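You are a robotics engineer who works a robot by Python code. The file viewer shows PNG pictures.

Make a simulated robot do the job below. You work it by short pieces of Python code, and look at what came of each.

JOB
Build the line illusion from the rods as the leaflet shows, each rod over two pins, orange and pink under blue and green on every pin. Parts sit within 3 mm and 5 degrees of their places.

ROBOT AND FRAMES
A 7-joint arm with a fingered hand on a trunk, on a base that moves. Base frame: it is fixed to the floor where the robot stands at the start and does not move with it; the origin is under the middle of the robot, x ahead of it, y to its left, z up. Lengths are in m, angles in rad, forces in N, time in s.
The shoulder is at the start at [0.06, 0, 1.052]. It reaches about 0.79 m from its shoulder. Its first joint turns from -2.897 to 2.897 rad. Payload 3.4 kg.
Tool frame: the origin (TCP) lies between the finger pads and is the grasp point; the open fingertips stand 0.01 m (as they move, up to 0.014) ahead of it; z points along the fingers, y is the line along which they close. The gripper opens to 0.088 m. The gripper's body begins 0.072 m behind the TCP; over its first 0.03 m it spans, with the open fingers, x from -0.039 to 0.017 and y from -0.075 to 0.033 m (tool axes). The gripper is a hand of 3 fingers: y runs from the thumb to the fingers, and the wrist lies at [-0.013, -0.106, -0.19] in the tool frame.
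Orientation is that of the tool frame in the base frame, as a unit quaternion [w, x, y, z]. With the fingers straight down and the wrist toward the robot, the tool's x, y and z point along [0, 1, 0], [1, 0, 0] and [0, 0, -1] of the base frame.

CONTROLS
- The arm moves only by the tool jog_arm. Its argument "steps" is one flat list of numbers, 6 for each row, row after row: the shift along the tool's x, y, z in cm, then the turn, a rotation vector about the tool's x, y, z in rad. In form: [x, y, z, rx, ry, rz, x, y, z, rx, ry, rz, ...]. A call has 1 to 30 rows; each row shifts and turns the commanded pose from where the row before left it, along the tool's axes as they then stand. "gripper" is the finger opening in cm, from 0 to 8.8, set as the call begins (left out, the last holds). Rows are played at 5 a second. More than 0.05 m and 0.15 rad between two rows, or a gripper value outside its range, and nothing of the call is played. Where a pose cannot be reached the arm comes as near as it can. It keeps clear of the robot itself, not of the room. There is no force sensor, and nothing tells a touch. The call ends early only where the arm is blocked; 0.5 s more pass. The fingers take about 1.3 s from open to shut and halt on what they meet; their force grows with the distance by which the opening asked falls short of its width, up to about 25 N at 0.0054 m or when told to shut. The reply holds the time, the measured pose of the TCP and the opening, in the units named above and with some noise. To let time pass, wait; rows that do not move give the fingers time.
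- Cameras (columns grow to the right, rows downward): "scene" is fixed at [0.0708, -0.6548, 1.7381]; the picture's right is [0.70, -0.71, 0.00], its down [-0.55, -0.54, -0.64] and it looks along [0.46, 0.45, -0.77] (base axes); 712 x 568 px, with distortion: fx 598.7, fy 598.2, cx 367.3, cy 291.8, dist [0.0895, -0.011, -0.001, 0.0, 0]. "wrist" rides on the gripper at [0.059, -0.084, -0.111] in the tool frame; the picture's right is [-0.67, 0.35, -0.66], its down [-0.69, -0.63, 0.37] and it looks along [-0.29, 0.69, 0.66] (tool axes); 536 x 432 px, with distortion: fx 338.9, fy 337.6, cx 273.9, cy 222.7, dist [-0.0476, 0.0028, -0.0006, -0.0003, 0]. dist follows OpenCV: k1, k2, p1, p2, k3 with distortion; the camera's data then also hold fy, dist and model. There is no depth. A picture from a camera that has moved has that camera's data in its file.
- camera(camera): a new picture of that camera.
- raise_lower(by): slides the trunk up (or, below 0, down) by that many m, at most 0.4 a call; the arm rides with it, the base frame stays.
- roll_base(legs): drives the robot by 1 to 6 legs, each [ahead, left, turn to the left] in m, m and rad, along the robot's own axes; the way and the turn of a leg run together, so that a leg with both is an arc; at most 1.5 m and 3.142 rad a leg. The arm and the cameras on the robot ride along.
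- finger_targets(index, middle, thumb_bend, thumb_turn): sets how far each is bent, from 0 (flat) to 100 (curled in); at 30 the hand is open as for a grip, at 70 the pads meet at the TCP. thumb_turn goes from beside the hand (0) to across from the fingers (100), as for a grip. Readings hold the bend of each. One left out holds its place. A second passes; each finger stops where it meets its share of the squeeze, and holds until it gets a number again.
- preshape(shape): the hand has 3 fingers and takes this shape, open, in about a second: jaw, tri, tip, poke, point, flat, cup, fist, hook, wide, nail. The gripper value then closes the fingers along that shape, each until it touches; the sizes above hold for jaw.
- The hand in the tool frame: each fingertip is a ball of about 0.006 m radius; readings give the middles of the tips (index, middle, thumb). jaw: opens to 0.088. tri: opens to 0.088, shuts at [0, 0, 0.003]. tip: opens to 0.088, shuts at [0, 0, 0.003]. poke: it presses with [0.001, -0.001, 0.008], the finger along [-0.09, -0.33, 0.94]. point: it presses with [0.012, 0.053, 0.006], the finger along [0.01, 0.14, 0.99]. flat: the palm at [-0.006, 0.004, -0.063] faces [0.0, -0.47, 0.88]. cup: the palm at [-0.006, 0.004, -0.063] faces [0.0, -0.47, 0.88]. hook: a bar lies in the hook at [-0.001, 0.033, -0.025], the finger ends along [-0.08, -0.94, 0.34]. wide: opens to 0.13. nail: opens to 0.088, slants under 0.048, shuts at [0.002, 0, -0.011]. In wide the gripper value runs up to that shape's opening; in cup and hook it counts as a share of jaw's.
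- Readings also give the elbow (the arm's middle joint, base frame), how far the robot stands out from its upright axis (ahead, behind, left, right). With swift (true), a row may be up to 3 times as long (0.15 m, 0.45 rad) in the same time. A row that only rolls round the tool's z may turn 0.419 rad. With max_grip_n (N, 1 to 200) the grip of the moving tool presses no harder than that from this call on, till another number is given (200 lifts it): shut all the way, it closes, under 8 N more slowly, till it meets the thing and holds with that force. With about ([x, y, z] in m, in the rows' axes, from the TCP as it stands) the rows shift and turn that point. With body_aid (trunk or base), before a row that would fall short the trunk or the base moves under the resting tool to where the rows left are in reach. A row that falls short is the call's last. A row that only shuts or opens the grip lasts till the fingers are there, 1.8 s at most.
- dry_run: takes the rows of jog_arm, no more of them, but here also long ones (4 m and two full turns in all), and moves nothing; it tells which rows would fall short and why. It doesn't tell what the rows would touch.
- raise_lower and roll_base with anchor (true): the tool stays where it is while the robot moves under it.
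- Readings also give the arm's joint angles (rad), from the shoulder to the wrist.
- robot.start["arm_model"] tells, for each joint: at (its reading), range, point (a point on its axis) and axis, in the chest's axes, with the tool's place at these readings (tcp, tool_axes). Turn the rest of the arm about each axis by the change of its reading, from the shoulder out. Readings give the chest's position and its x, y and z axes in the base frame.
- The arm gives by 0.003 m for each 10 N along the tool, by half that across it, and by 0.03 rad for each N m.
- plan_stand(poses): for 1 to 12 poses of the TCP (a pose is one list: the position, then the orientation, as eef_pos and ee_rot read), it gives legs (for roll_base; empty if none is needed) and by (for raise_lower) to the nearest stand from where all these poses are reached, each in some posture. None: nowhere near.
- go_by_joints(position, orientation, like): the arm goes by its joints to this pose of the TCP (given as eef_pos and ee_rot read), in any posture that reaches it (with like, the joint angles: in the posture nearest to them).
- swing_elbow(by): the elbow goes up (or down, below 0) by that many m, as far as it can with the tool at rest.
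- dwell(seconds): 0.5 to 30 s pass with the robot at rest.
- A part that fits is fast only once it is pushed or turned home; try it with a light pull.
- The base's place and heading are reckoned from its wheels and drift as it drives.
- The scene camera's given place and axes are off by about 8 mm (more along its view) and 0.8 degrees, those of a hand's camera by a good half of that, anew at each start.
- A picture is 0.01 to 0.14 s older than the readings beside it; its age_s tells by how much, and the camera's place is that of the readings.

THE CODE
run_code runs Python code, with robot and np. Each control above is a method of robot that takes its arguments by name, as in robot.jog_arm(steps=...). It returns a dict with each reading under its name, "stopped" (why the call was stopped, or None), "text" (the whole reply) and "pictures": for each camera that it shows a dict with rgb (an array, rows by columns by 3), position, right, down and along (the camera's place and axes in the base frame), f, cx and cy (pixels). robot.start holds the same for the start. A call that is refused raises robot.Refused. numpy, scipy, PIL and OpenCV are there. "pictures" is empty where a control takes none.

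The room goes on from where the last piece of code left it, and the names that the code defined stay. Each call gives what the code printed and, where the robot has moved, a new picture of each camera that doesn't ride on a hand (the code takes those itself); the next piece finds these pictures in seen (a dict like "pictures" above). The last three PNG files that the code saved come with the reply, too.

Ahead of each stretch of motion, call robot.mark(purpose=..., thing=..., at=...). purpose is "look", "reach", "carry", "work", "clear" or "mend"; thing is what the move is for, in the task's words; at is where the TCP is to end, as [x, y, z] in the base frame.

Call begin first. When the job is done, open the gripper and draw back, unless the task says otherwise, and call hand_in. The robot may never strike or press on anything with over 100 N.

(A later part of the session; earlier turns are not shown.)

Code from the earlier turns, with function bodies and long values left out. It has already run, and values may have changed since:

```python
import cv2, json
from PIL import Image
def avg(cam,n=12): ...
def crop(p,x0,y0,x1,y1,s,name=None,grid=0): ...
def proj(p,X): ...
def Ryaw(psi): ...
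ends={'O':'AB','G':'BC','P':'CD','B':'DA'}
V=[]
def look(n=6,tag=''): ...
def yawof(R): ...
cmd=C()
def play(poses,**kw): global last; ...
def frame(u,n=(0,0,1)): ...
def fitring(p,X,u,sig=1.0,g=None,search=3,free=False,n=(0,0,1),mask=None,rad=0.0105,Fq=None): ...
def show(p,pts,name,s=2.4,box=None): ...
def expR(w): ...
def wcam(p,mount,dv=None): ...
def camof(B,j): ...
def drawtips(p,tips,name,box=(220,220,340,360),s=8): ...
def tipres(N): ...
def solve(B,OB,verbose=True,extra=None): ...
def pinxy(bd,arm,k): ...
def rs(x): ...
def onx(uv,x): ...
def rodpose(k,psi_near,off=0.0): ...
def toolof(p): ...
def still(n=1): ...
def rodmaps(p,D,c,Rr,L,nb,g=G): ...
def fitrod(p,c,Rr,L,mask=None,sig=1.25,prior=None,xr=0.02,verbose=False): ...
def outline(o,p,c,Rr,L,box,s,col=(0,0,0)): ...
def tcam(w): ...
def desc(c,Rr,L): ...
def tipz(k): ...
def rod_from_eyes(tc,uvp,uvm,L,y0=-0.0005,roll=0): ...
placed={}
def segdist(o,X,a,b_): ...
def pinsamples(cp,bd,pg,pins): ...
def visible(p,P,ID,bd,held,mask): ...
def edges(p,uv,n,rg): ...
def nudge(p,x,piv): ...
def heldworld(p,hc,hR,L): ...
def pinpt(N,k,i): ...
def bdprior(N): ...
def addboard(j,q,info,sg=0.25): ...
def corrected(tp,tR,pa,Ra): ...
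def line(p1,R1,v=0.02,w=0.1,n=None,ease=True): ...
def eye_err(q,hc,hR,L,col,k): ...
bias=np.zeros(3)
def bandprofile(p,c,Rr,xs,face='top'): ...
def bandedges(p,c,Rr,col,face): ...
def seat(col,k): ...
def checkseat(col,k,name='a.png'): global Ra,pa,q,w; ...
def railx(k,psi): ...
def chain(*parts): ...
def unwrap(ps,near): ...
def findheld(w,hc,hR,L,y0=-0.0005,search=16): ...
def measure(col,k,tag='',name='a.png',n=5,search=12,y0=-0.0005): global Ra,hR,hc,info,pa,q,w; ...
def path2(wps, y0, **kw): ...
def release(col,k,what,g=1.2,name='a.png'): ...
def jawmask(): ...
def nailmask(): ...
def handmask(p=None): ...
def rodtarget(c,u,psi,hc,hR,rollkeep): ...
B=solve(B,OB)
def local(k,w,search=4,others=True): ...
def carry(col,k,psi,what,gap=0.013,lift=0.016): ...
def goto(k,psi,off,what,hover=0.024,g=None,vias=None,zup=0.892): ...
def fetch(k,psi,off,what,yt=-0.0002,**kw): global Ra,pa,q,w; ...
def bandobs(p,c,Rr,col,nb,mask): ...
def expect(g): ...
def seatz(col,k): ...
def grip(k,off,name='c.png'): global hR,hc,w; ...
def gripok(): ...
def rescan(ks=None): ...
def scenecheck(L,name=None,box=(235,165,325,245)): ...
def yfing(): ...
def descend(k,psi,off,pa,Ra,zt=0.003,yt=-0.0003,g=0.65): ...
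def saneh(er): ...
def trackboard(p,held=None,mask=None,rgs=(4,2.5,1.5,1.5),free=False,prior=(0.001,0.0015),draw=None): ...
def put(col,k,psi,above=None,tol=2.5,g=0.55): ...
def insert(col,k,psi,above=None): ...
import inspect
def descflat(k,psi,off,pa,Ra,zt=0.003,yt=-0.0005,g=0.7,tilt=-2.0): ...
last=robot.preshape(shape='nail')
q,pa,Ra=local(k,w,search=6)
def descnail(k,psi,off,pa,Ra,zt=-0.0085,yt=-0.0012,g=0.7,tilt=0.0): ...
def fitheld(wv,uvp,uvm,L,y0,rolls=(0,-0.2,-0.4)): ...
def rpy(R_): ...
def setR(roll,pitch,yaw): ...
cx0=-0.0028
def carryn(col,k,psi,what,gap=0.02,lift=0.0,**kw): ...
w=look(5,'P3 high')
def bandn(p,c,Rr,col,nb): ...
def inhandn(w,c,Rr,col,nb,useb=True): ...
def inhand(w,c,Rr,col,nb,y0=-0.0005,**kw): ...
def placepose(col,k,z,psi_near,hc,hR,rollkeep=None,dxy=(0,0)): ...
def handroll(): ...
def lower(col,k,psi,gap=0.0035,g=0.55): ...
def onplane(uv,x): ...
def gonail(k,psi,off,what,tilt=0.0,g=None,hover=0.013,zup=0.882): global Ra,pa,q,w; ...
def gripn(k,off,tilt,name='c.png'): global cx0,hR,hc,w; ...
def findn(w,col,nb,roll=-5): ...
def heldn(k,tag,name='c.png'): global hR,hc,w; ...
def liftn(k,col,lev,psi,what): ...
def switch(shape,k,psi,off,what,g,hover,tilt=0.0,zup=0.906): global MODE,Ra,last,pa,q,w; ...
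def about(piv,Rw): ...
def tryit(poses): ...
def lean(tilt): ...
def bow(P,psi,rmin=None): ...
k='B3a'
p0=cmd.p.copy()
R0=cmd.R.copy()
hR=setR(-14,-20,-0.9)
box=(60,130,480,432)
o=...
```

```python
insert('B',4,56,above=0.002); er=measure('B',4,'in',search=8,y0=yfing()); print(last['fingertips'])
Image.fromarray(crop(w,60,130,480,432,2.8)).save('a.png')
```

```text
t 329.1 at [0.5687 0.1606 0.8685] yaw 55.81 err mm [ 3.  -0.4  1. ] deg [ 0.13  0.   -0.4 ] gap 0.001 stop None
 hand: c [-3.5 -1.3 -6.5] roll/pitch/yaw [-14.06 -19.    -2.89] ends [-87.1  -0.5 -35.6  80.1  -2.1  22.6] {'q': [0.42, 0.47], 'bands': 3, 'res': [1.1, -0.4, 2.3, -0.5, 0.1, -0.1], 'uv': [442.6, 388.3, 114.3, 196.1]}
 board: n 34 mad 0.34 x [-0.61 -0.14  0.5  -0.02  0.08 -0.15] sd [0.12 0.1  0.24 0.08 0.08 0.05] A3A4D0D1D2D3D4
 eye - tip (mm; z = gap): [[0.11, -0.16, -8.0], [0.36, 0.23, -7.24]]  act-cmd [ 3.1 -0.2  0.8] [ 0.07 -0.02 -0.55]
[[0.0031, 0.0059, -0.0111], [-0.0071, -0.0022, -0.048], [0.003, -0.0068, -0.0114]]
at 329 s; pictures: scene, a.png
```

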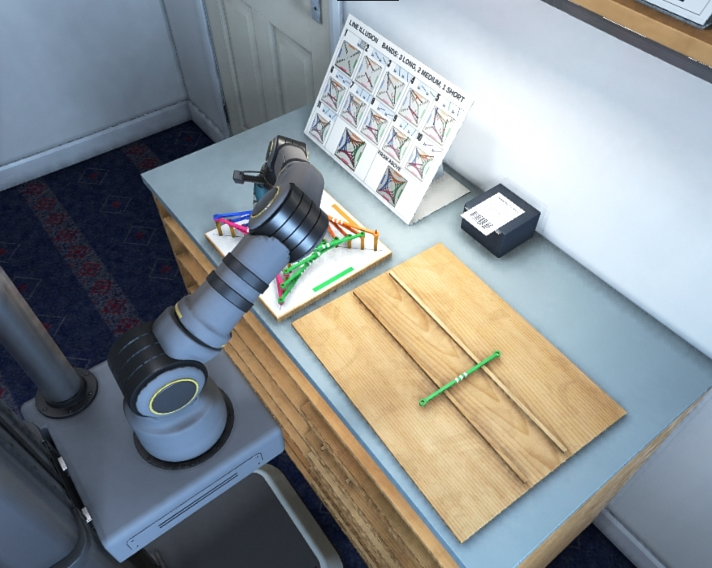

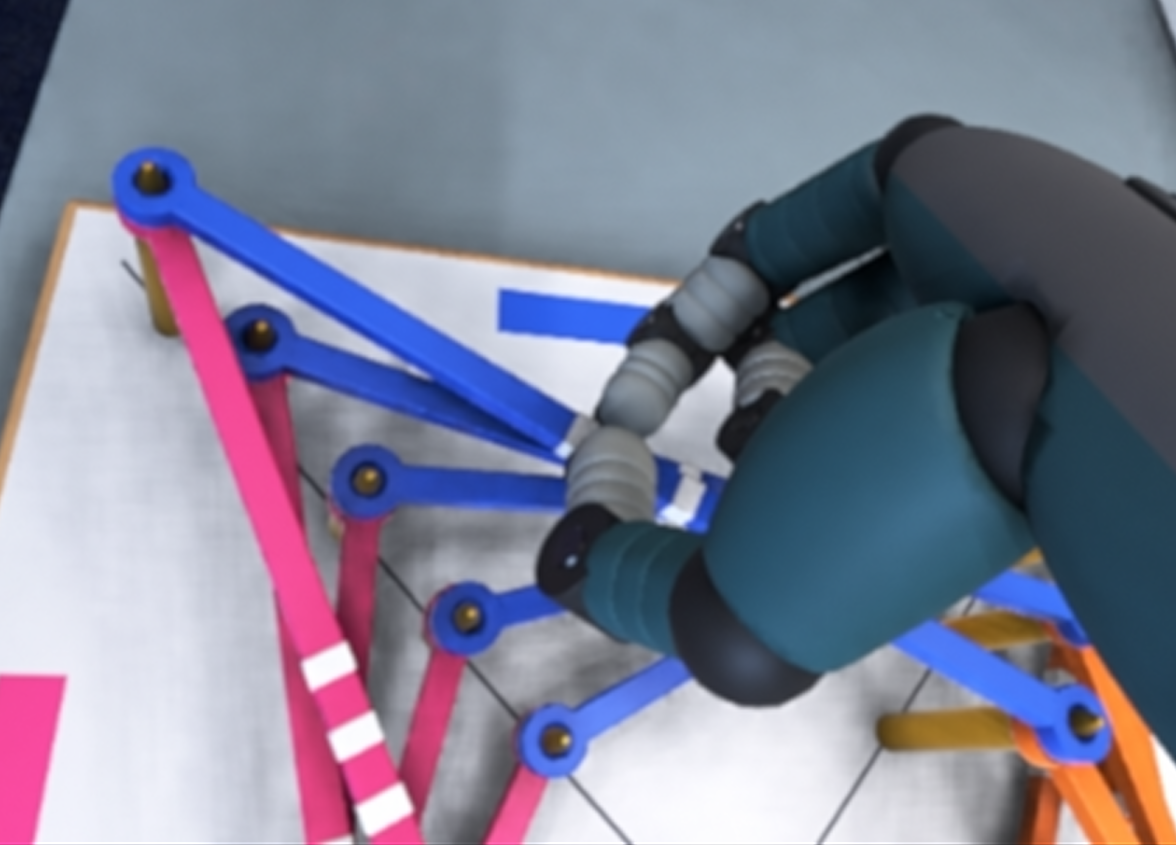

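```python
release('B',4,'long blue rod',g=1.25,name='b.png'); rescan(); print(railx('G3a',80))
box=(60,130,480,432); o=crop(w,*box,2.6); e=seat('B',4); outline(o,q,e.mean(0),frame(e[1]-e[0]),B['L'][2],box,2.6); Image.fromarray(o).save('b.png')
```

```text
t 330.4 at [0.5685 0.1606 0.8683] yaw 55.81 err mm [ 2.8 -0.4  0.8] deg [ 0.13  0.   -0.4 ] gap 0.0129 stop None
 seat: eye offsets across the sight, mm [([0.3, -1.3], 0.46), ([1.8, 0.3], 0.45)] board n 41 mad 0.29
G3a 0.3; 
[41, -50]
at 330 s; pictures: scene, b.png
```

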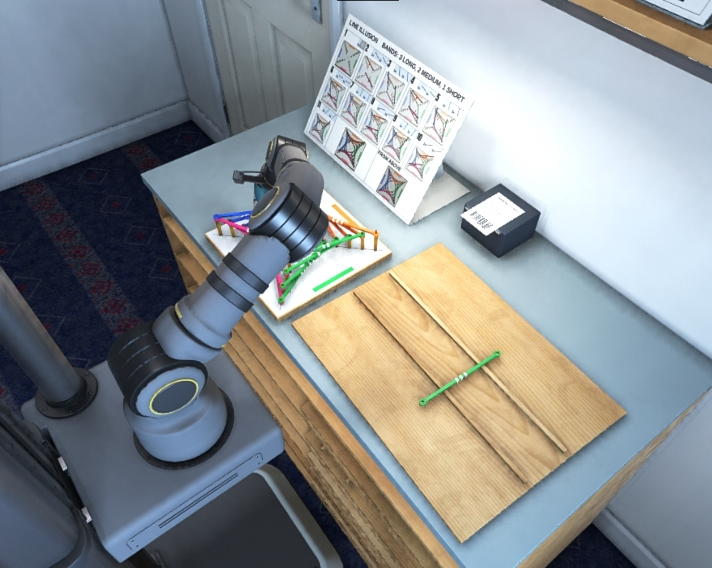

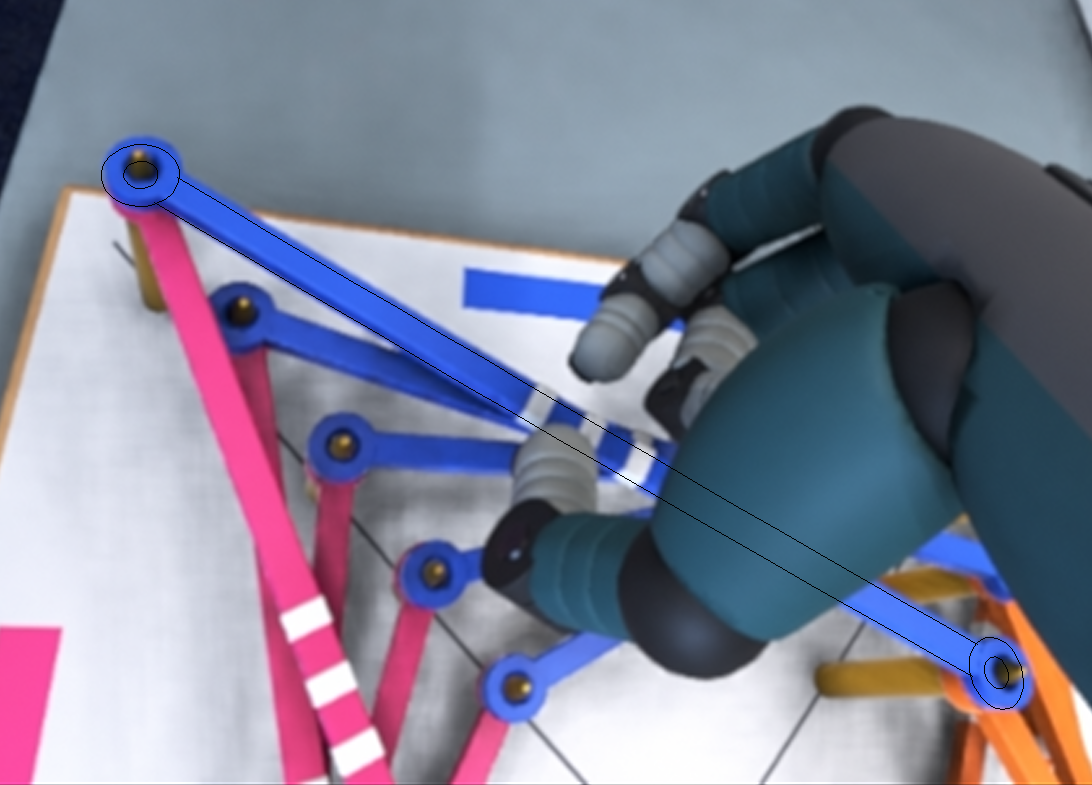

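```python
PIT=0.0
switch('jaw','G3a',80,0.006,'long green rod',1.2,0.024,zup=0.912)
```

```text
t 331.6 at [0.5687 0.1601 0.9113] yaw 56.18 err mm [ 3.  -0.9 -0.7] deg [ 0.09  0.03 -0.02] gap 0.0136 stop None
t 337.1 at [ 0.5969 -0.3902  0.8428] yaw 79.90 err mm [ 2.5 -2.5 -0.1] deg [-0.1   0.12 -0.09] gap 0.0132 stop None
 local: [(('G3a', 0), [-0.0, -0.0]), (('G3a', 1), [0.0, 0.0])] 2 rod in tool [ 96.6   2.6  24.2 -80.5   2.5  24. ] act-cmd [ 1.6 -2.8  0.1]
[[0.0045, 0.0116, 0.0033], [-0.0096, 0.0121, 0.0039], [-0.0003, -0.0131, 0.0015]]
at 337 s; pictures: scene, c.png
```

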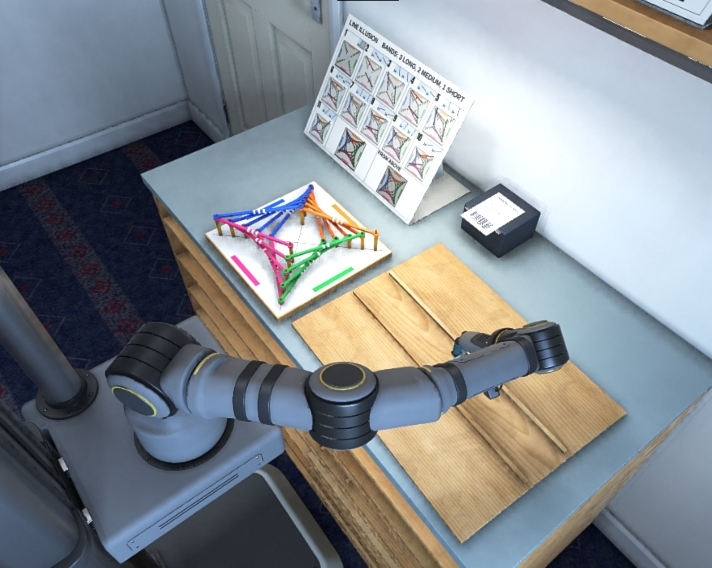

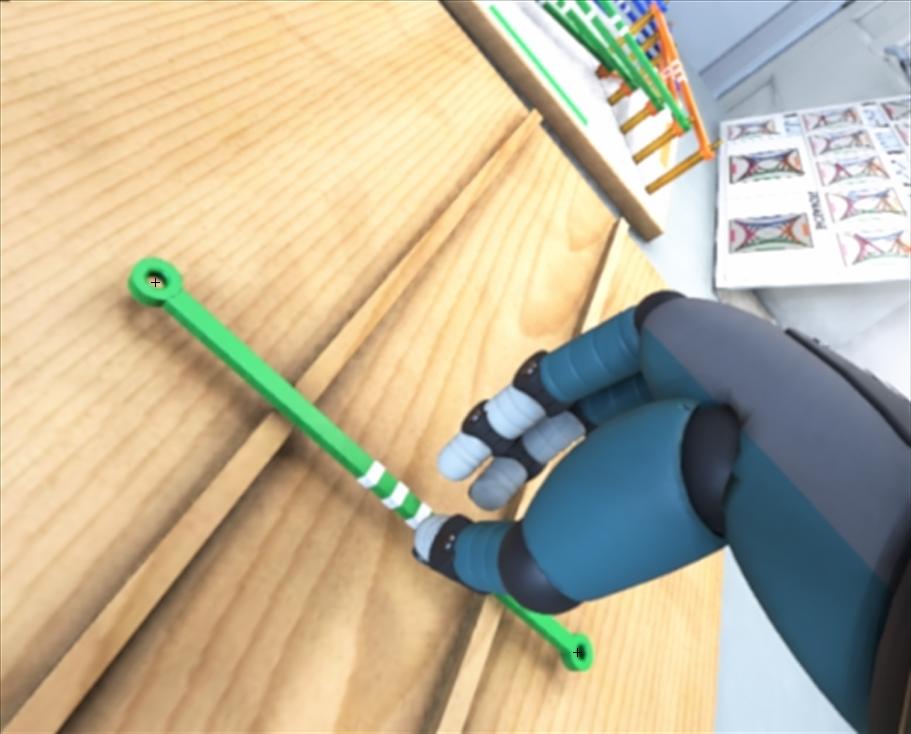

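```python
descend('G3a',80,0.006,pa,Ra,zt=0.003,yt=-0.0003,g=0.75)
grip('G3a',0.006); gripok()
```

```text
t 338.1 at [ 0.5956 -0.3858  0.8235] yaw 79.90 err mm [ 2.7 -0.6  1.7] deg [-0.11  0.11 -0.11] gap 0.0132 stop None
t 339.5 at [ 0.5956 -0.3858  0.8236] yaw 79.90 err mm [ 2.7 -0.6  1.8] deg [-0.11  0.11 -0.11] gap 0.0033 stop None
 grip: c [ 6.8 -1.8  2.4] roll/pitch/yaw [ 1.65  0.59 -1.06] ends [-81.7  -0.2   3.3  95.3  -3.5   1.5] {'q': [0.17, 0.22], 'bands': 3, 'res': [-1.3, -1.5, 0.6, 0.6, -0.9], 'uv': [368.5, 386.8, 99.1, 147.6]} [[0.005, 0.0048, 0.0031], [-0.009, 0.006, 0.0027], [0.0002, -0.0082, 0.0017]]
at 340 s; pictures: scene, c.png
```

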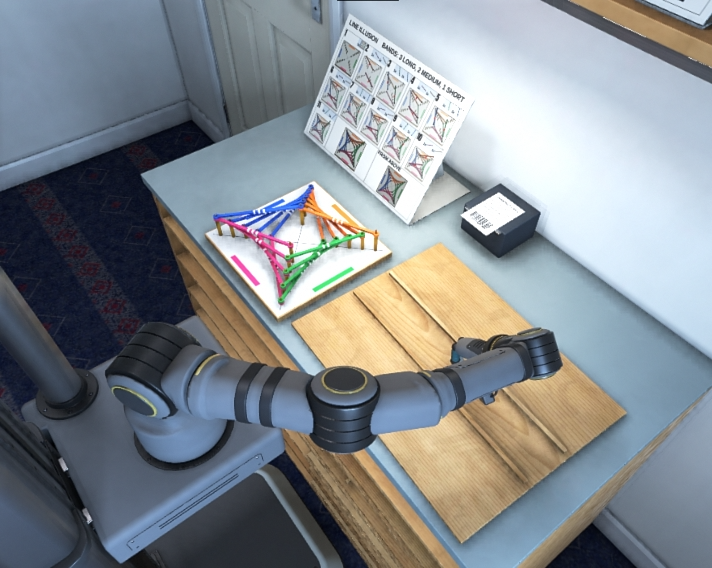

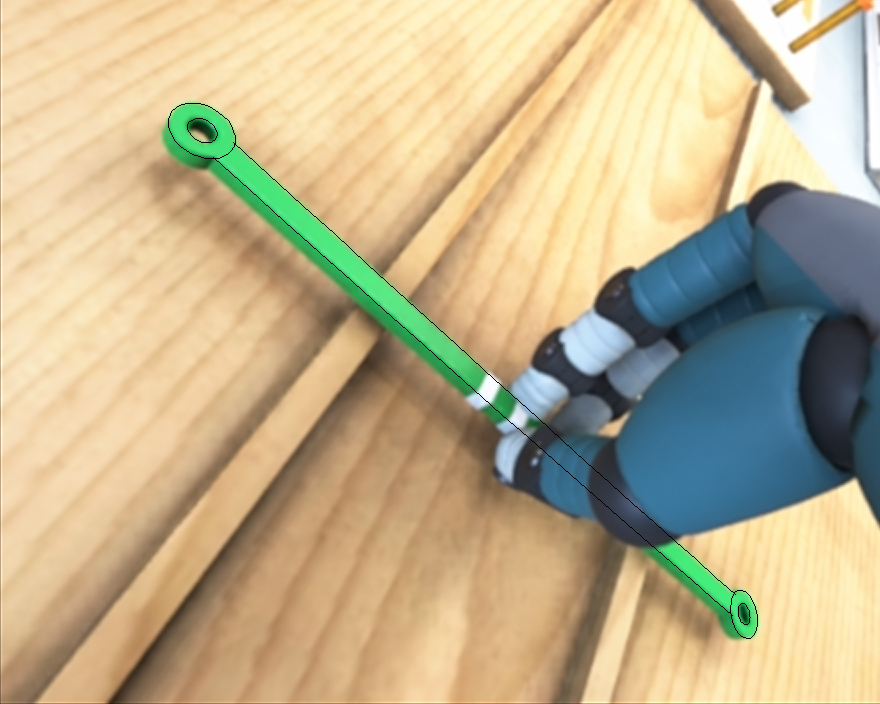

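```python
carry('G',4,56,'long green rod',gap=0.013)
er=measure('G',4,'high',search=18,y0=yfing()); saneh(er)
```

```text
t 343.6 at [ 0.6413 -0.0118  0.8966] yaw 55.20 err mm [3.1 0.1 0.1] deg [ 0.03 -0.12 -0.01] gap 0.0017 stop None
 hand: c [ 6.7 -1.3  2.7] roll/pitch/yaw [-0.56  0.8   0.79] ends [-81.8  -2.6   4.   95.2  -0.1   1.5] {'q': [0.18, 0.24], 'bands': 3, 'res': [-2.0, -0.9, 0.6, 0.4, -0.8], 'uv': [367.0, 391.1, 105.2, 143.8]}
 board: n 113 mad 0.20 x [ 0.16 -1.65  0.2  -0.05  0.03 -0.01] sd [0.08 0.09 0.12 0.05 0.06 0.04] A0A1A2A3A4B0B1B2B3B4C4D0D1D2
 eye - tip (mm; z = gap): [[1.87, -2.25, 12.75], [5.14, 2.49, 13.09]]  act-cmd [ 3.1 -0.2  0.2] [ 0.01 -0.12 -0.03]
at 344 s; pictures: scene, a.png
```

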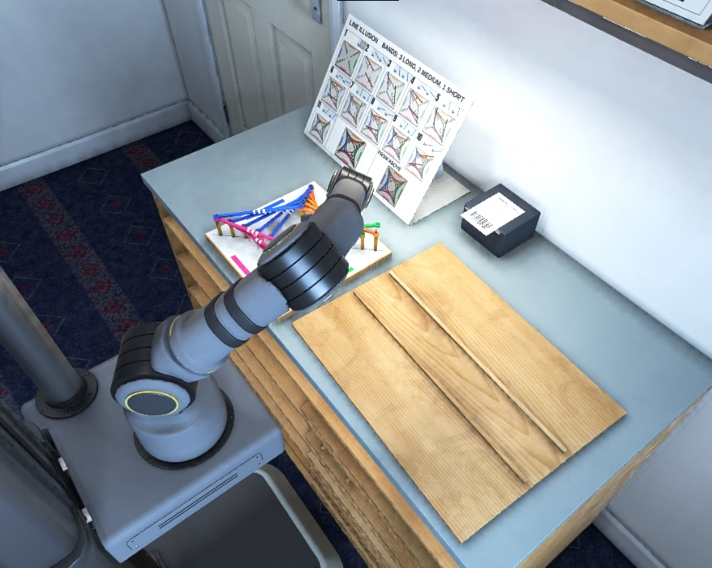

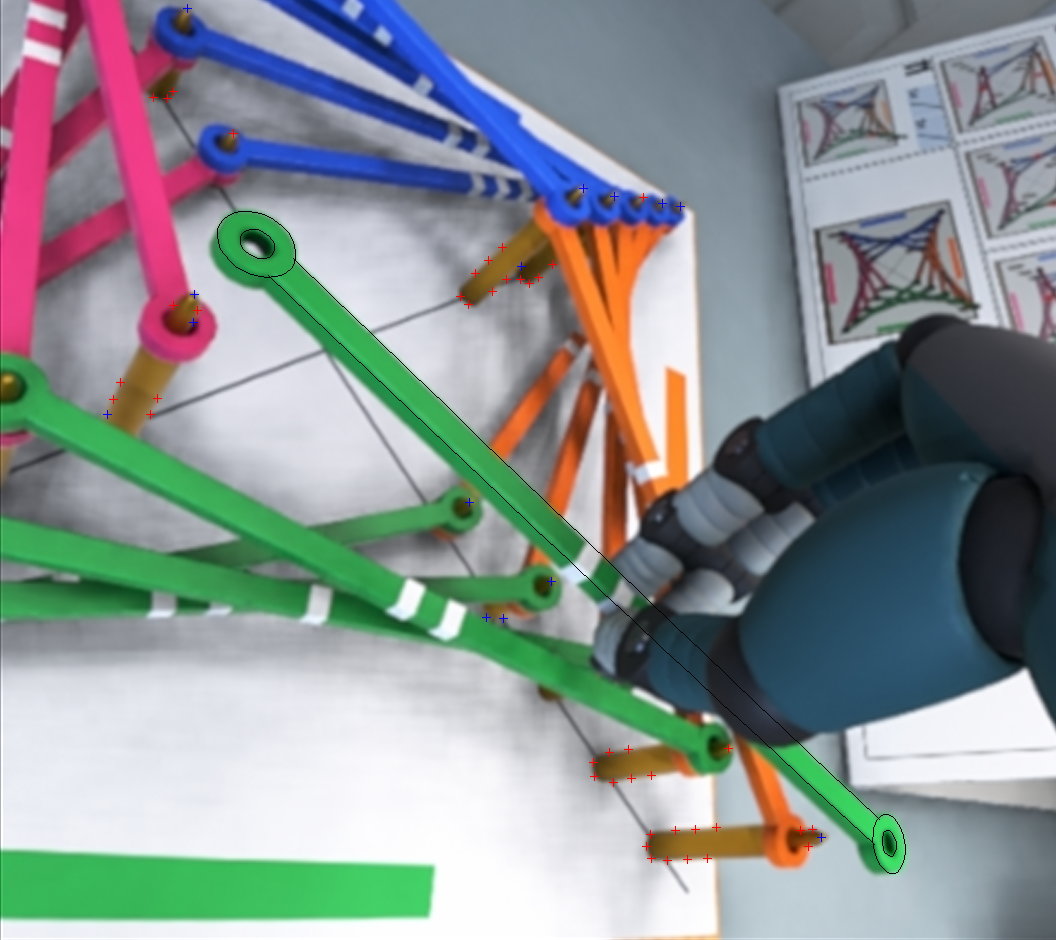

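```python
ok=put('G',4,56,g=0.7); print(ok)
```

```text
t 344.4 at [ 0.6396 -0.0141  0.8866] yaw 57.12 err mm [ 4.2 -2.3 -0.5] deg [ 0.25 -0.07  0.02] gap 0.0017 stop None
 hand: c [ 6.7 -1.3  2.7] roll/pitch/yaw [-0.82  0.79  0.81] ends [-81.8  -2.6   4.   95.2  -0.1   1.5] {'q': [0.22, 0.36], 'bands': 3, 'res': [-1.4, -0.9, 0.6, 0.4, -0.8], 'uv': [367.0, 391.1, 105.3, 143.8]}
 board: n 99 mad 0.17 x [ 1.06 -0.59 -0.43 -0.03 -0.09  0.08] sd [0.1  0.07 0.11 0.04 0.06 0.03] A0A1A2A3A4B2B3B4C3C4D0D1D2
 eye - tip (mm; z = gap): [[1.0, -0.84, 2.69], [0.94, -0.91, 2.68]]  act-cmd [ 3.5 -1.2 -0.5] [ 0.15 -0.17 -0.  ]
[[0.0055, 0.0063, 0.0034], [-0.009, 0.006, 0.0027], [0.0019, -0.0077, 0.0019]]
t 345.4 at [ 0.6386 -0.0129  0.8783] yaw 57.12 err mm [ 3.9 -1.8  0.9] deg [0.18 0.07 0.04] gap 0.0018 stop None
 hand: c [ 6.7 -1.2  2.9] roll/pitch/yaw [-1.44 -0.29  0.71] ends [-81.8  -2.3   2.5  95.2  -0.1   3.4] {'q': [0.41, 0.52], 'bands': 3, 'res': [-2.0, -0.8, 0.6, 0.4, -0.8], 'uv': [369.3, 390.6, 103.7, 146.3]}
 board: n 88 mad 0.14 x [ 0.39  0.25 -0.55  0.01 -0.05  0.06] sd [0.09 0.06 0.1  0.05 0.06 0.03] A1A2A3A4B0B3B4C3C4D0D1
 eye - tip (mm; z = gap): [[0.12, -0.35, -5.54], [-0.13, -0.75, -8.5]]  act-cmd [ 3.2 -1.6 -0.4] [ 0.15 -0.02  0.05]
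True
at 345 s; pictures: scene, b.png, a.png
```

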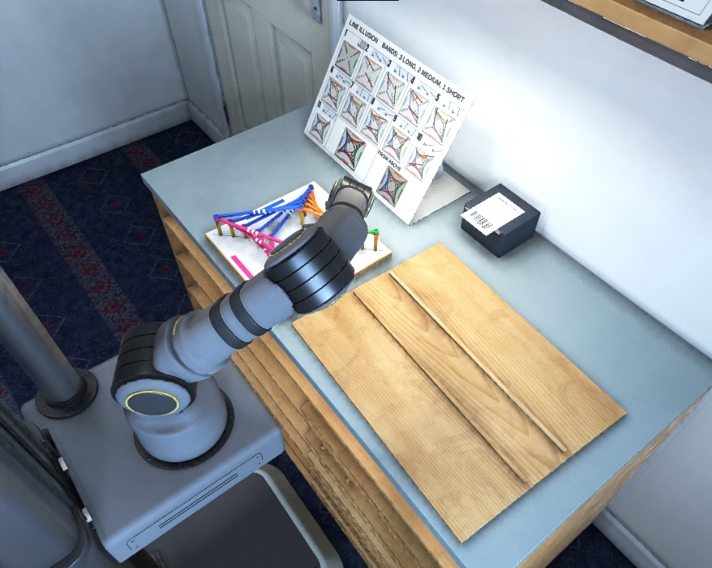

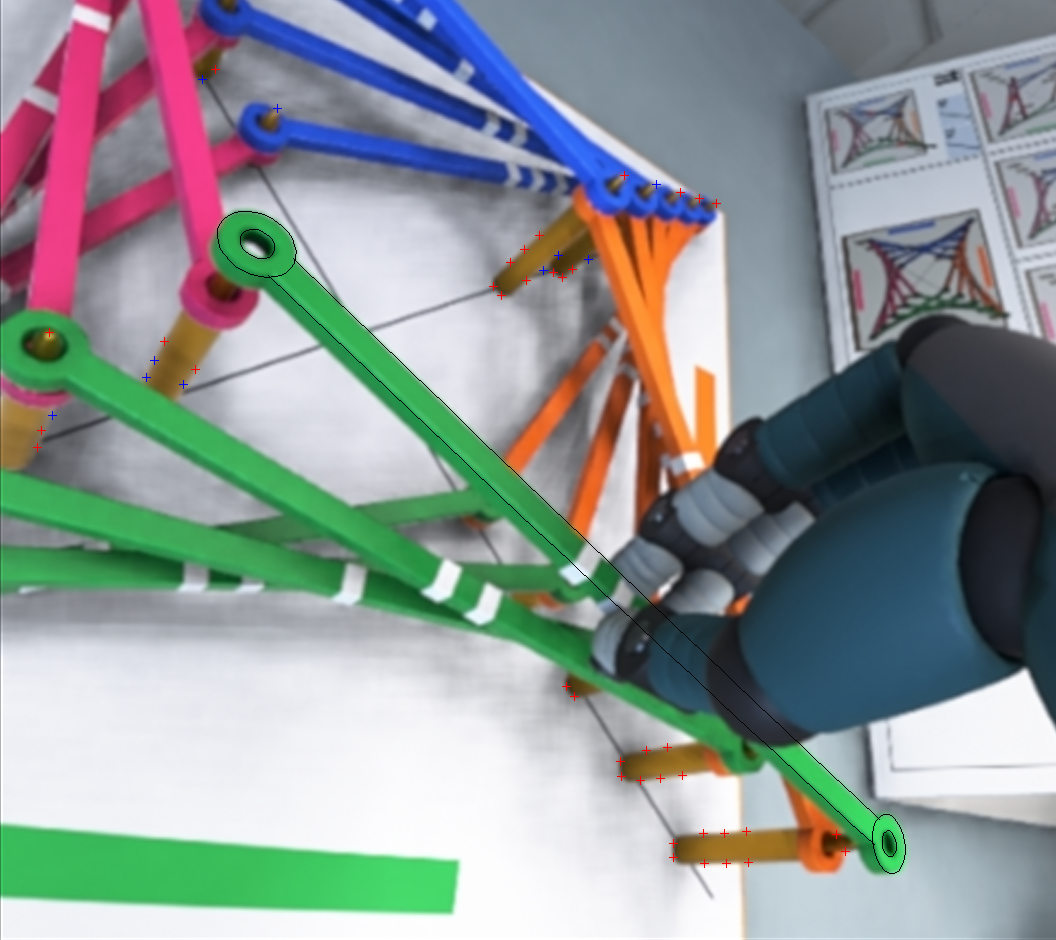

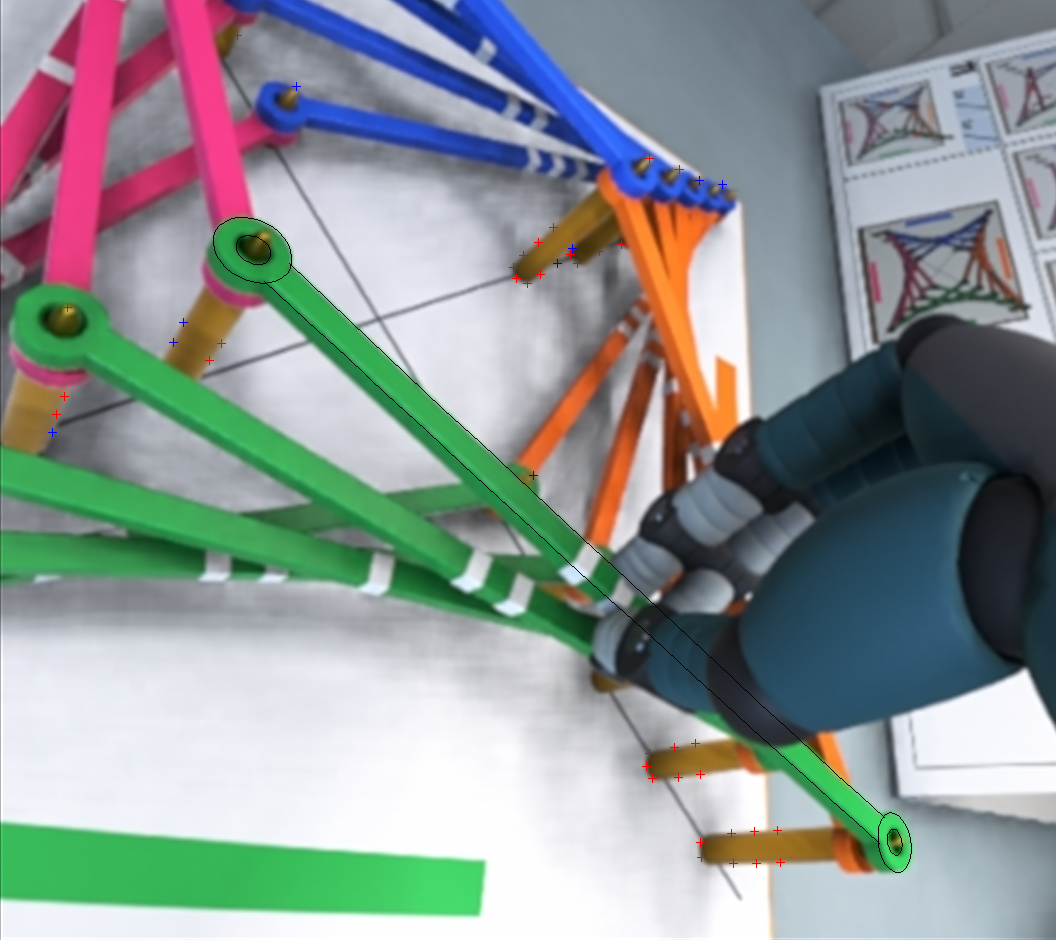

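```python
release('G',4,'long green rod',name='b.png')
```

```text
t 346.7 at [ 0.6382 -0.0137  0.8782] yaw 56.90 err mm [ 3.5 -2.6  0.8] deg [ 0.07  0.1  -0.18] gap 0.0106 stop None
 seat: eye offsets across the sight, mm [([1.0, 0.4], 0.49), ([0.3, -0.6], 0.53)] board n 97 mad 0.15
at 347 s; pictures: scene, b.png
```

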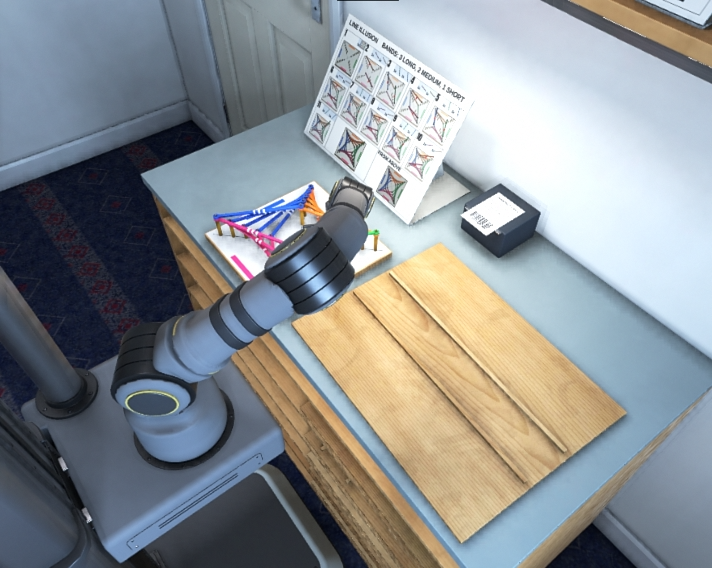

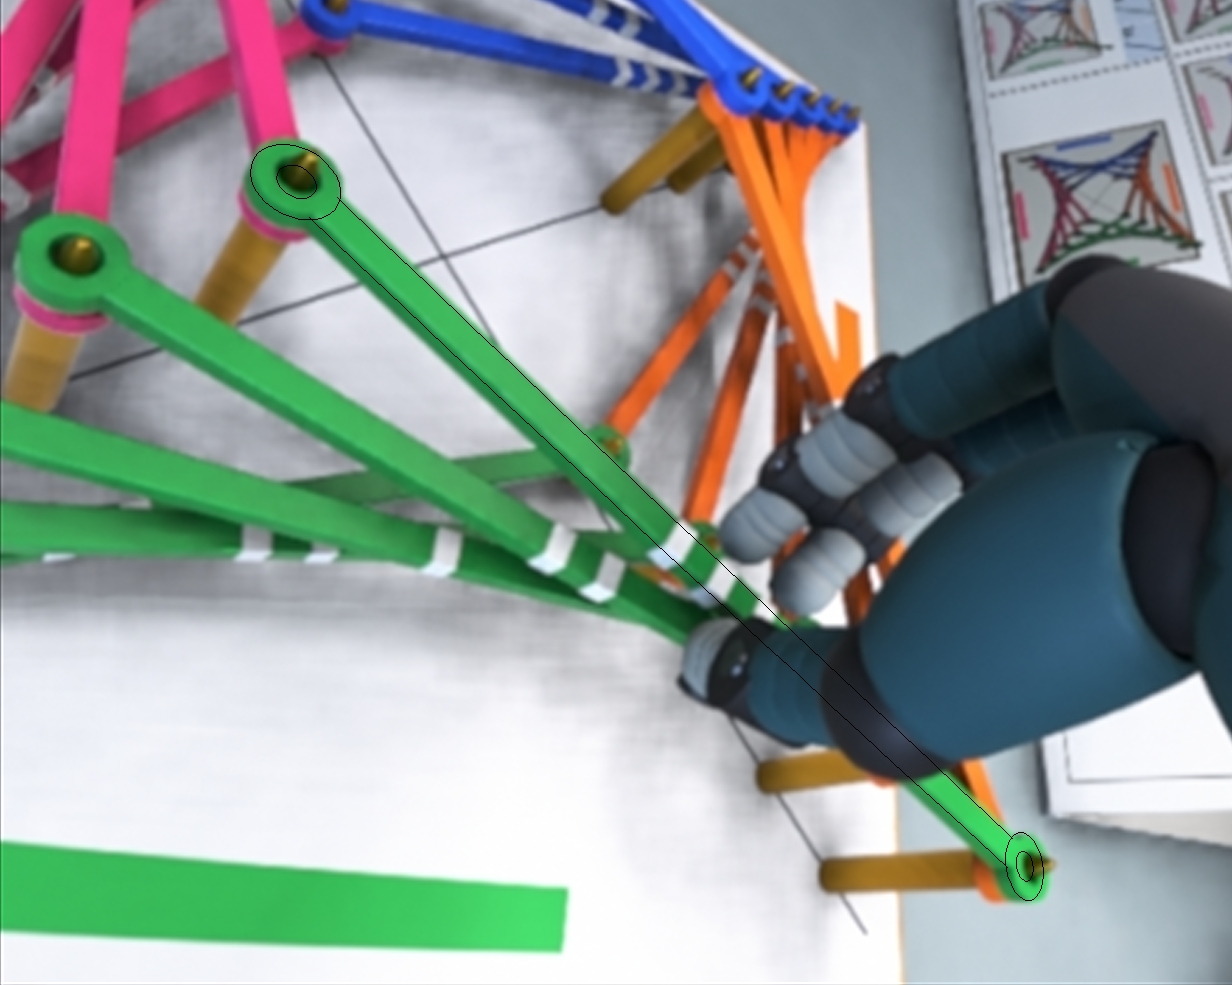

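```python
tc=tcam(w); allp=np.array([np.r_[pinxy(B['bd'],a,kk),tipz(kk)] for a in 'ABCD' for kk in range(5)]); mk=jawmask()
out=[]
for ps in(57,68,80):
  for x in(0.54,0.58,0.62):
    for y in(-0.08,-0.12,-0.16,-0.2):
      for z in(0.96,0.99,1.02):
        uv=proj(tc,(allp-[x,y,z])@Ryaw(ps)); m=min(uv[:,0].min(),uv[:,1].min(),536-uv[:,0].max(),432-uv[:,1].max())
        if m<15: continue
        hid=sum(mk[int(v),int(u)] or (u>240 and v>190) for u,v in uv)
        if hid==0: out.append((round(np.ptp(uv[:,0])*np.ptp(uv[:,1])/1000),ps,x,y,z,round(m)))
print(sorted(out)[::-1][:14])
```

```text
[]
at 347 s; pictures: none, as the robot has not moved
```

```python
out=[]
for ps in(45,57,68,80,90):
  for x in(0.54,0.58,0.62,0.66,0.70):
    for y in(-0.02,-0.05,-0.08,-0.12,-0.16,-0.2):
      for z in(0.99,1.02,1.05,1.08):
        uv=proj(tc,(allp-[x,y,z])@Ryaw(ps)); m=min(uv[:,0].min(),uv[:,1].min(),536-uv[:,0].max(),432-uv[:,1].max())
        if m<12: continue
        hid=sum(mk[int(v),int(u)] for u,v in uv)
        if hid==0: out.append((round(np.ptp(uv[:,0])*np.ptp(uv[:,1])/1000),ps,x,y,z,round(m)))
print(sorted(out)[::-1][:12]); print([o for o in sorted(out)[::-1] if o[3]<=-0.12][:14])
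```

```text
[(72, 57, 0.54, -0.02, 1.05, 23), (71, 90, 0.66, -0.12, 1.02, 26), (68, 80, 0.62, -0.12, 1.05, 20), (66, 90, 0.66, -0.12, 1.05, 21), (66, 45, 0.54, -0.02, 1.08, 20), (65, 57, 0.54, -0.02, 1.08, 18), (63, 80, 0.62, -0.12, 1.08, 15), (63, 68, 0.54, -0.05, 1.08, 36), (62, 90, 0.66, -0.12, 1.08, 16), (61, 90, 0.7, -0.16, 1.02, 15), (60, 57, 0.54, -0.05, 1.08, 26), (58, 90, 0.66, -0.16, 1.02, 39)]
[(71, 90, 0.66, -0.12, 1.02, 26), (68, 80, 0.62, -0.12, 1.05, 20), (66, 90, 0.66, -0.12, 1.05, 21), (63, 80, 0.62, -0.12, 1.08, 15), (62, 90, 0.66, -0.12, 1.08, 16), (61, 90, 0.7, -0.16, 1.02, 15), (58, 90, 0.66, -0.16, 1.02, 39), (57, 90, 0.7, -0.16, 1.05, 21), (57, 80, 0.58, -0.12, 1.08, 55), (54, 90, 0.7, -0.16, 1.08, 17), (54, 90, 0.66, -0.16, 1.05, 54), (54, 80, 0.62, -0.16, 1.08, 42), (53, 80, 0.66, -0.2, 1.05, 14), (52, 68, 0.62, -0.2, 1.08, 15)]
at 347 s; pictures: none, as the robot has not moved
```

```python
T=np.array([0.63,-0.22,1.04]); robot.mark(purpose='clear',thing='long green rod',at=[float(x) for x in T])
p0=cmd.p.copy(); y0=unwrap(yawof(cmd.R),cmd.psi)
a_=[(p0+[0,0,0.016],cmd.R.copy()),(p0+[0,0,0.038],cmd.R.copy())]
ps_=chain(lambda:a_,lambda:path2([(p0+[0,-0.05,0.1],y0+8),(T,80)],y0))
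t=tryit(ps_); print(t); assert 'every row' in t
play(ps_[:2]); play(ps_[2:],gripper=8.8); cmd.psi=80
w=look(8,'final'); p=wcam(w,B['M'],np.r_[bias,0,0,0])
Image.fromarray(crop(w,0,0,400,320,3.2)).save('a.png')
Sn=avg('scene',16); Sx=camof(B,'S'); Sx['rgb']=Sn['rgb']; Image.fromarray(crop(Sx,200,175,400,325,6.5)).save('b.png')
```

```text
every row is in reach
t 347.8 at [ 0.6386 -0.0118  0.9164] yaw 56.90 err mm [ 3.9 -0.7  1. ] deg [ 0.07  0.1  -0.18] gap 0.011 stop None
t 350.7 at [ 0.6313 -0.222   1.0393] yaw 79.79 err mm [ 1.3 -2.  -0.7] deg [-0.23  0.02 -0.21] gap 0.0828 stop None
at 351 s; pictures: scene, a.png, b.png
```

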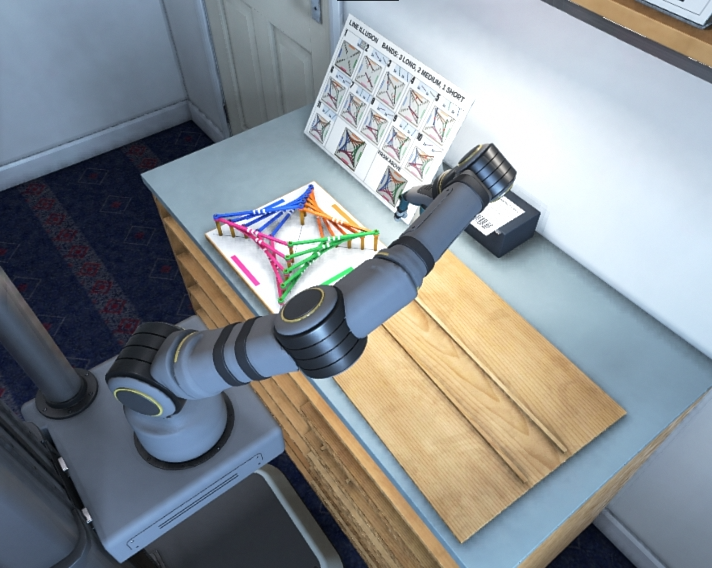

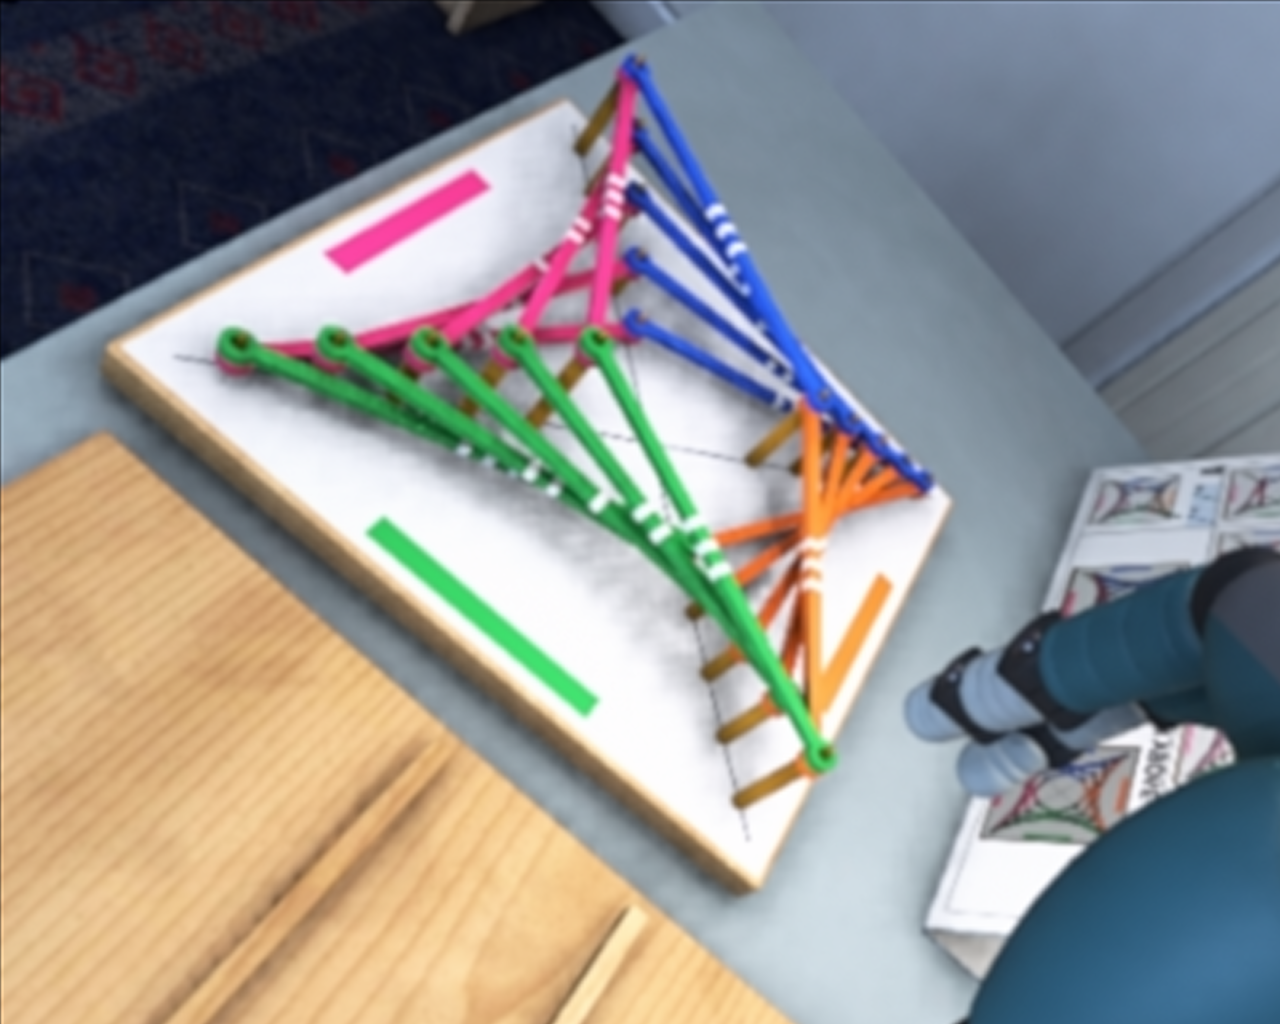

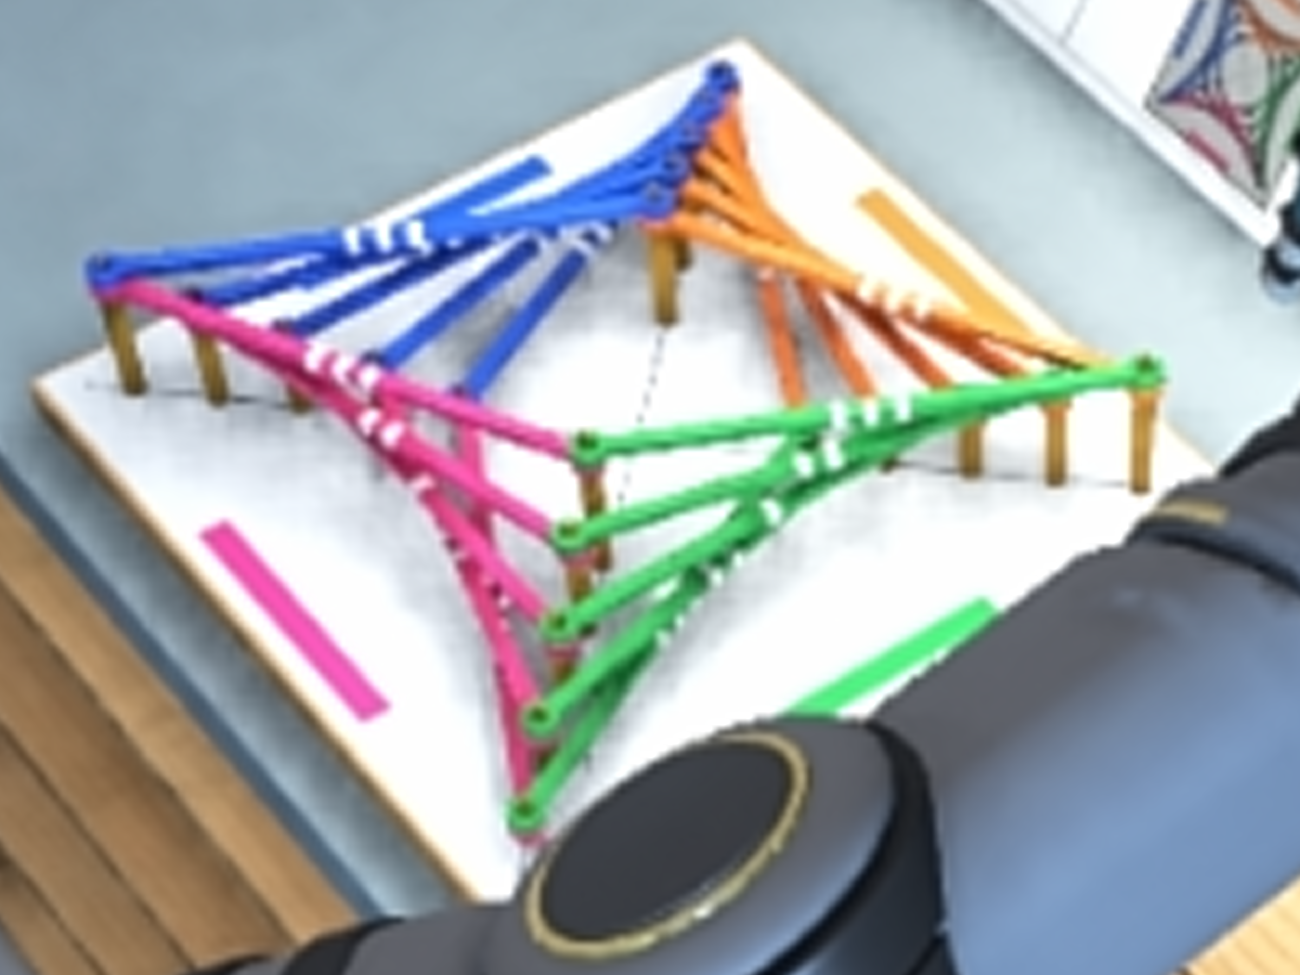

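```python
def audit(wv,held=None,mask=None):
    p=wcam(wv,B['M'],np.r_[bias,0,0,0]); qq,inf=trackboard(p,None,mask); out=[]
    for (col,lev) in [(c_,l_) for c_ in 'BG' for l_ in range(5)]:
        e=seat(col,lev)
        for i in(0,1):
            uv=proj(qq,e[i])[0]
            if not(8<uv[0]<528 and 8<uv[1]<424) or (mask is not None and mask[int(uv[1]),int(uv[0])]): continue
            f=fitring(qq,e[i],e[1-i]-e[i],sig=1.25,mask=mask,search=1)
            if f: out.append('%s%d@%s %.1f(q%.2f)'%(col,lev,ends[col][i],np.linalg.norm(f['s']*f['m']*1000),f['q']))
    print(wv['tag'],'n',inf['n'],'mad %.2f'%inf['mad'],out); return qq
qf=audit(V[-1],mask=jawmask())
qs_=audit(V[-2],mask=jawmask())
iB=[i for i,v in enumerate(V) if v['tag']=='seat'][-2]; qb=audit(V[iB],mask=nailmask())
box=(40,0,320,270); o=crop(qf,*box,4.2)
for (col,lev) in [(c_,l_) for c_ in 'BG' for l_ in range(5)]:
    for X in seat(col,lev):
        uv=proj(qf,X+[0,0,0.002])[0]; cv2.drawMarker(o,(int((uv[0]-box[0]+0.5)*4.2),int((uv[1]-box[1]+0.5)*4.2)),(255,255,0),cv2.MARKER_CROSS,9,1)
Image.fromarray(o).save('a.png')
Image.fromarray(np.hstack([crop(V[-2],235,45,320,115,8),crop(V[-2],330,360,400,430,8)])).save('c.png')
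s0=robot.start['pictures']['scene']['rgb'].astype(float); Image.fromarray(np.hstack([s0,Sn['rgb']]).clip(0,255).astype(np.uint8)).save('b.png'); print(len(placed))
```

```text
final n 142 mad 0.22 ['B0@D 0.8(q0.50)', 'B0@A 1.6(q0.46)', 'B1@D 0.7(q0.51)', 'B1@A 16.8(q0.42)', 'B2@D 0.8(q0.46)', 'B2@A 0.1(q0.63)', 'B3@D 17.2(q0.41)', 'B3@A 1.0(q0.52)', 'B4@D 1.2(q0.57)', 'B4@A 1.7(q0.70)', 'G0@B 2.2(q0.70)', 'G0@C 0.4(q0.33)', 'G1@B 3.3(q0.61)', 'G1@C 0.2(q0.40)', 'G2@B 6.8(q0.69)', 'G2@C 0.6(q0.37)', 'G3@B 2.5(q0.66)', 'G3@C 0.9(q0.51)', 'G4@B 0.4(q0.50)', 'G4@C 0.5(q0.35)']
seat n 97 mad 0.15 ['B0@D 1.0(q0.60)', 'B0@A 0.3(q0.66)', 'B1@D 0.9(q0.66)', 'B1@A 6.3(q0.64)', 'B2@A 1.8(q0.66)', 'B3@A 0.9(q0.91)', 'B4@A 0.8(q0.63)', 'G0@B 1.5(q0.72)', 'G3@C 1.6(q0.54)', 'G4@B 1.1(q0.49)', 'G4@C 0.7(q0.53)']
seat n 41 mad 0.29 ['B0@D 0.3(q0.44)', 'B1@D 0.7(q0.46)', 'B2@D 1.1(q0.41)', 'B3@D 0.6(q0.50)', 'B4@D 1.3(q0.46)', 'B4@A 1.8(q0.45)']
20
at 351 s; pictures: a.png, c.png, b.png
```

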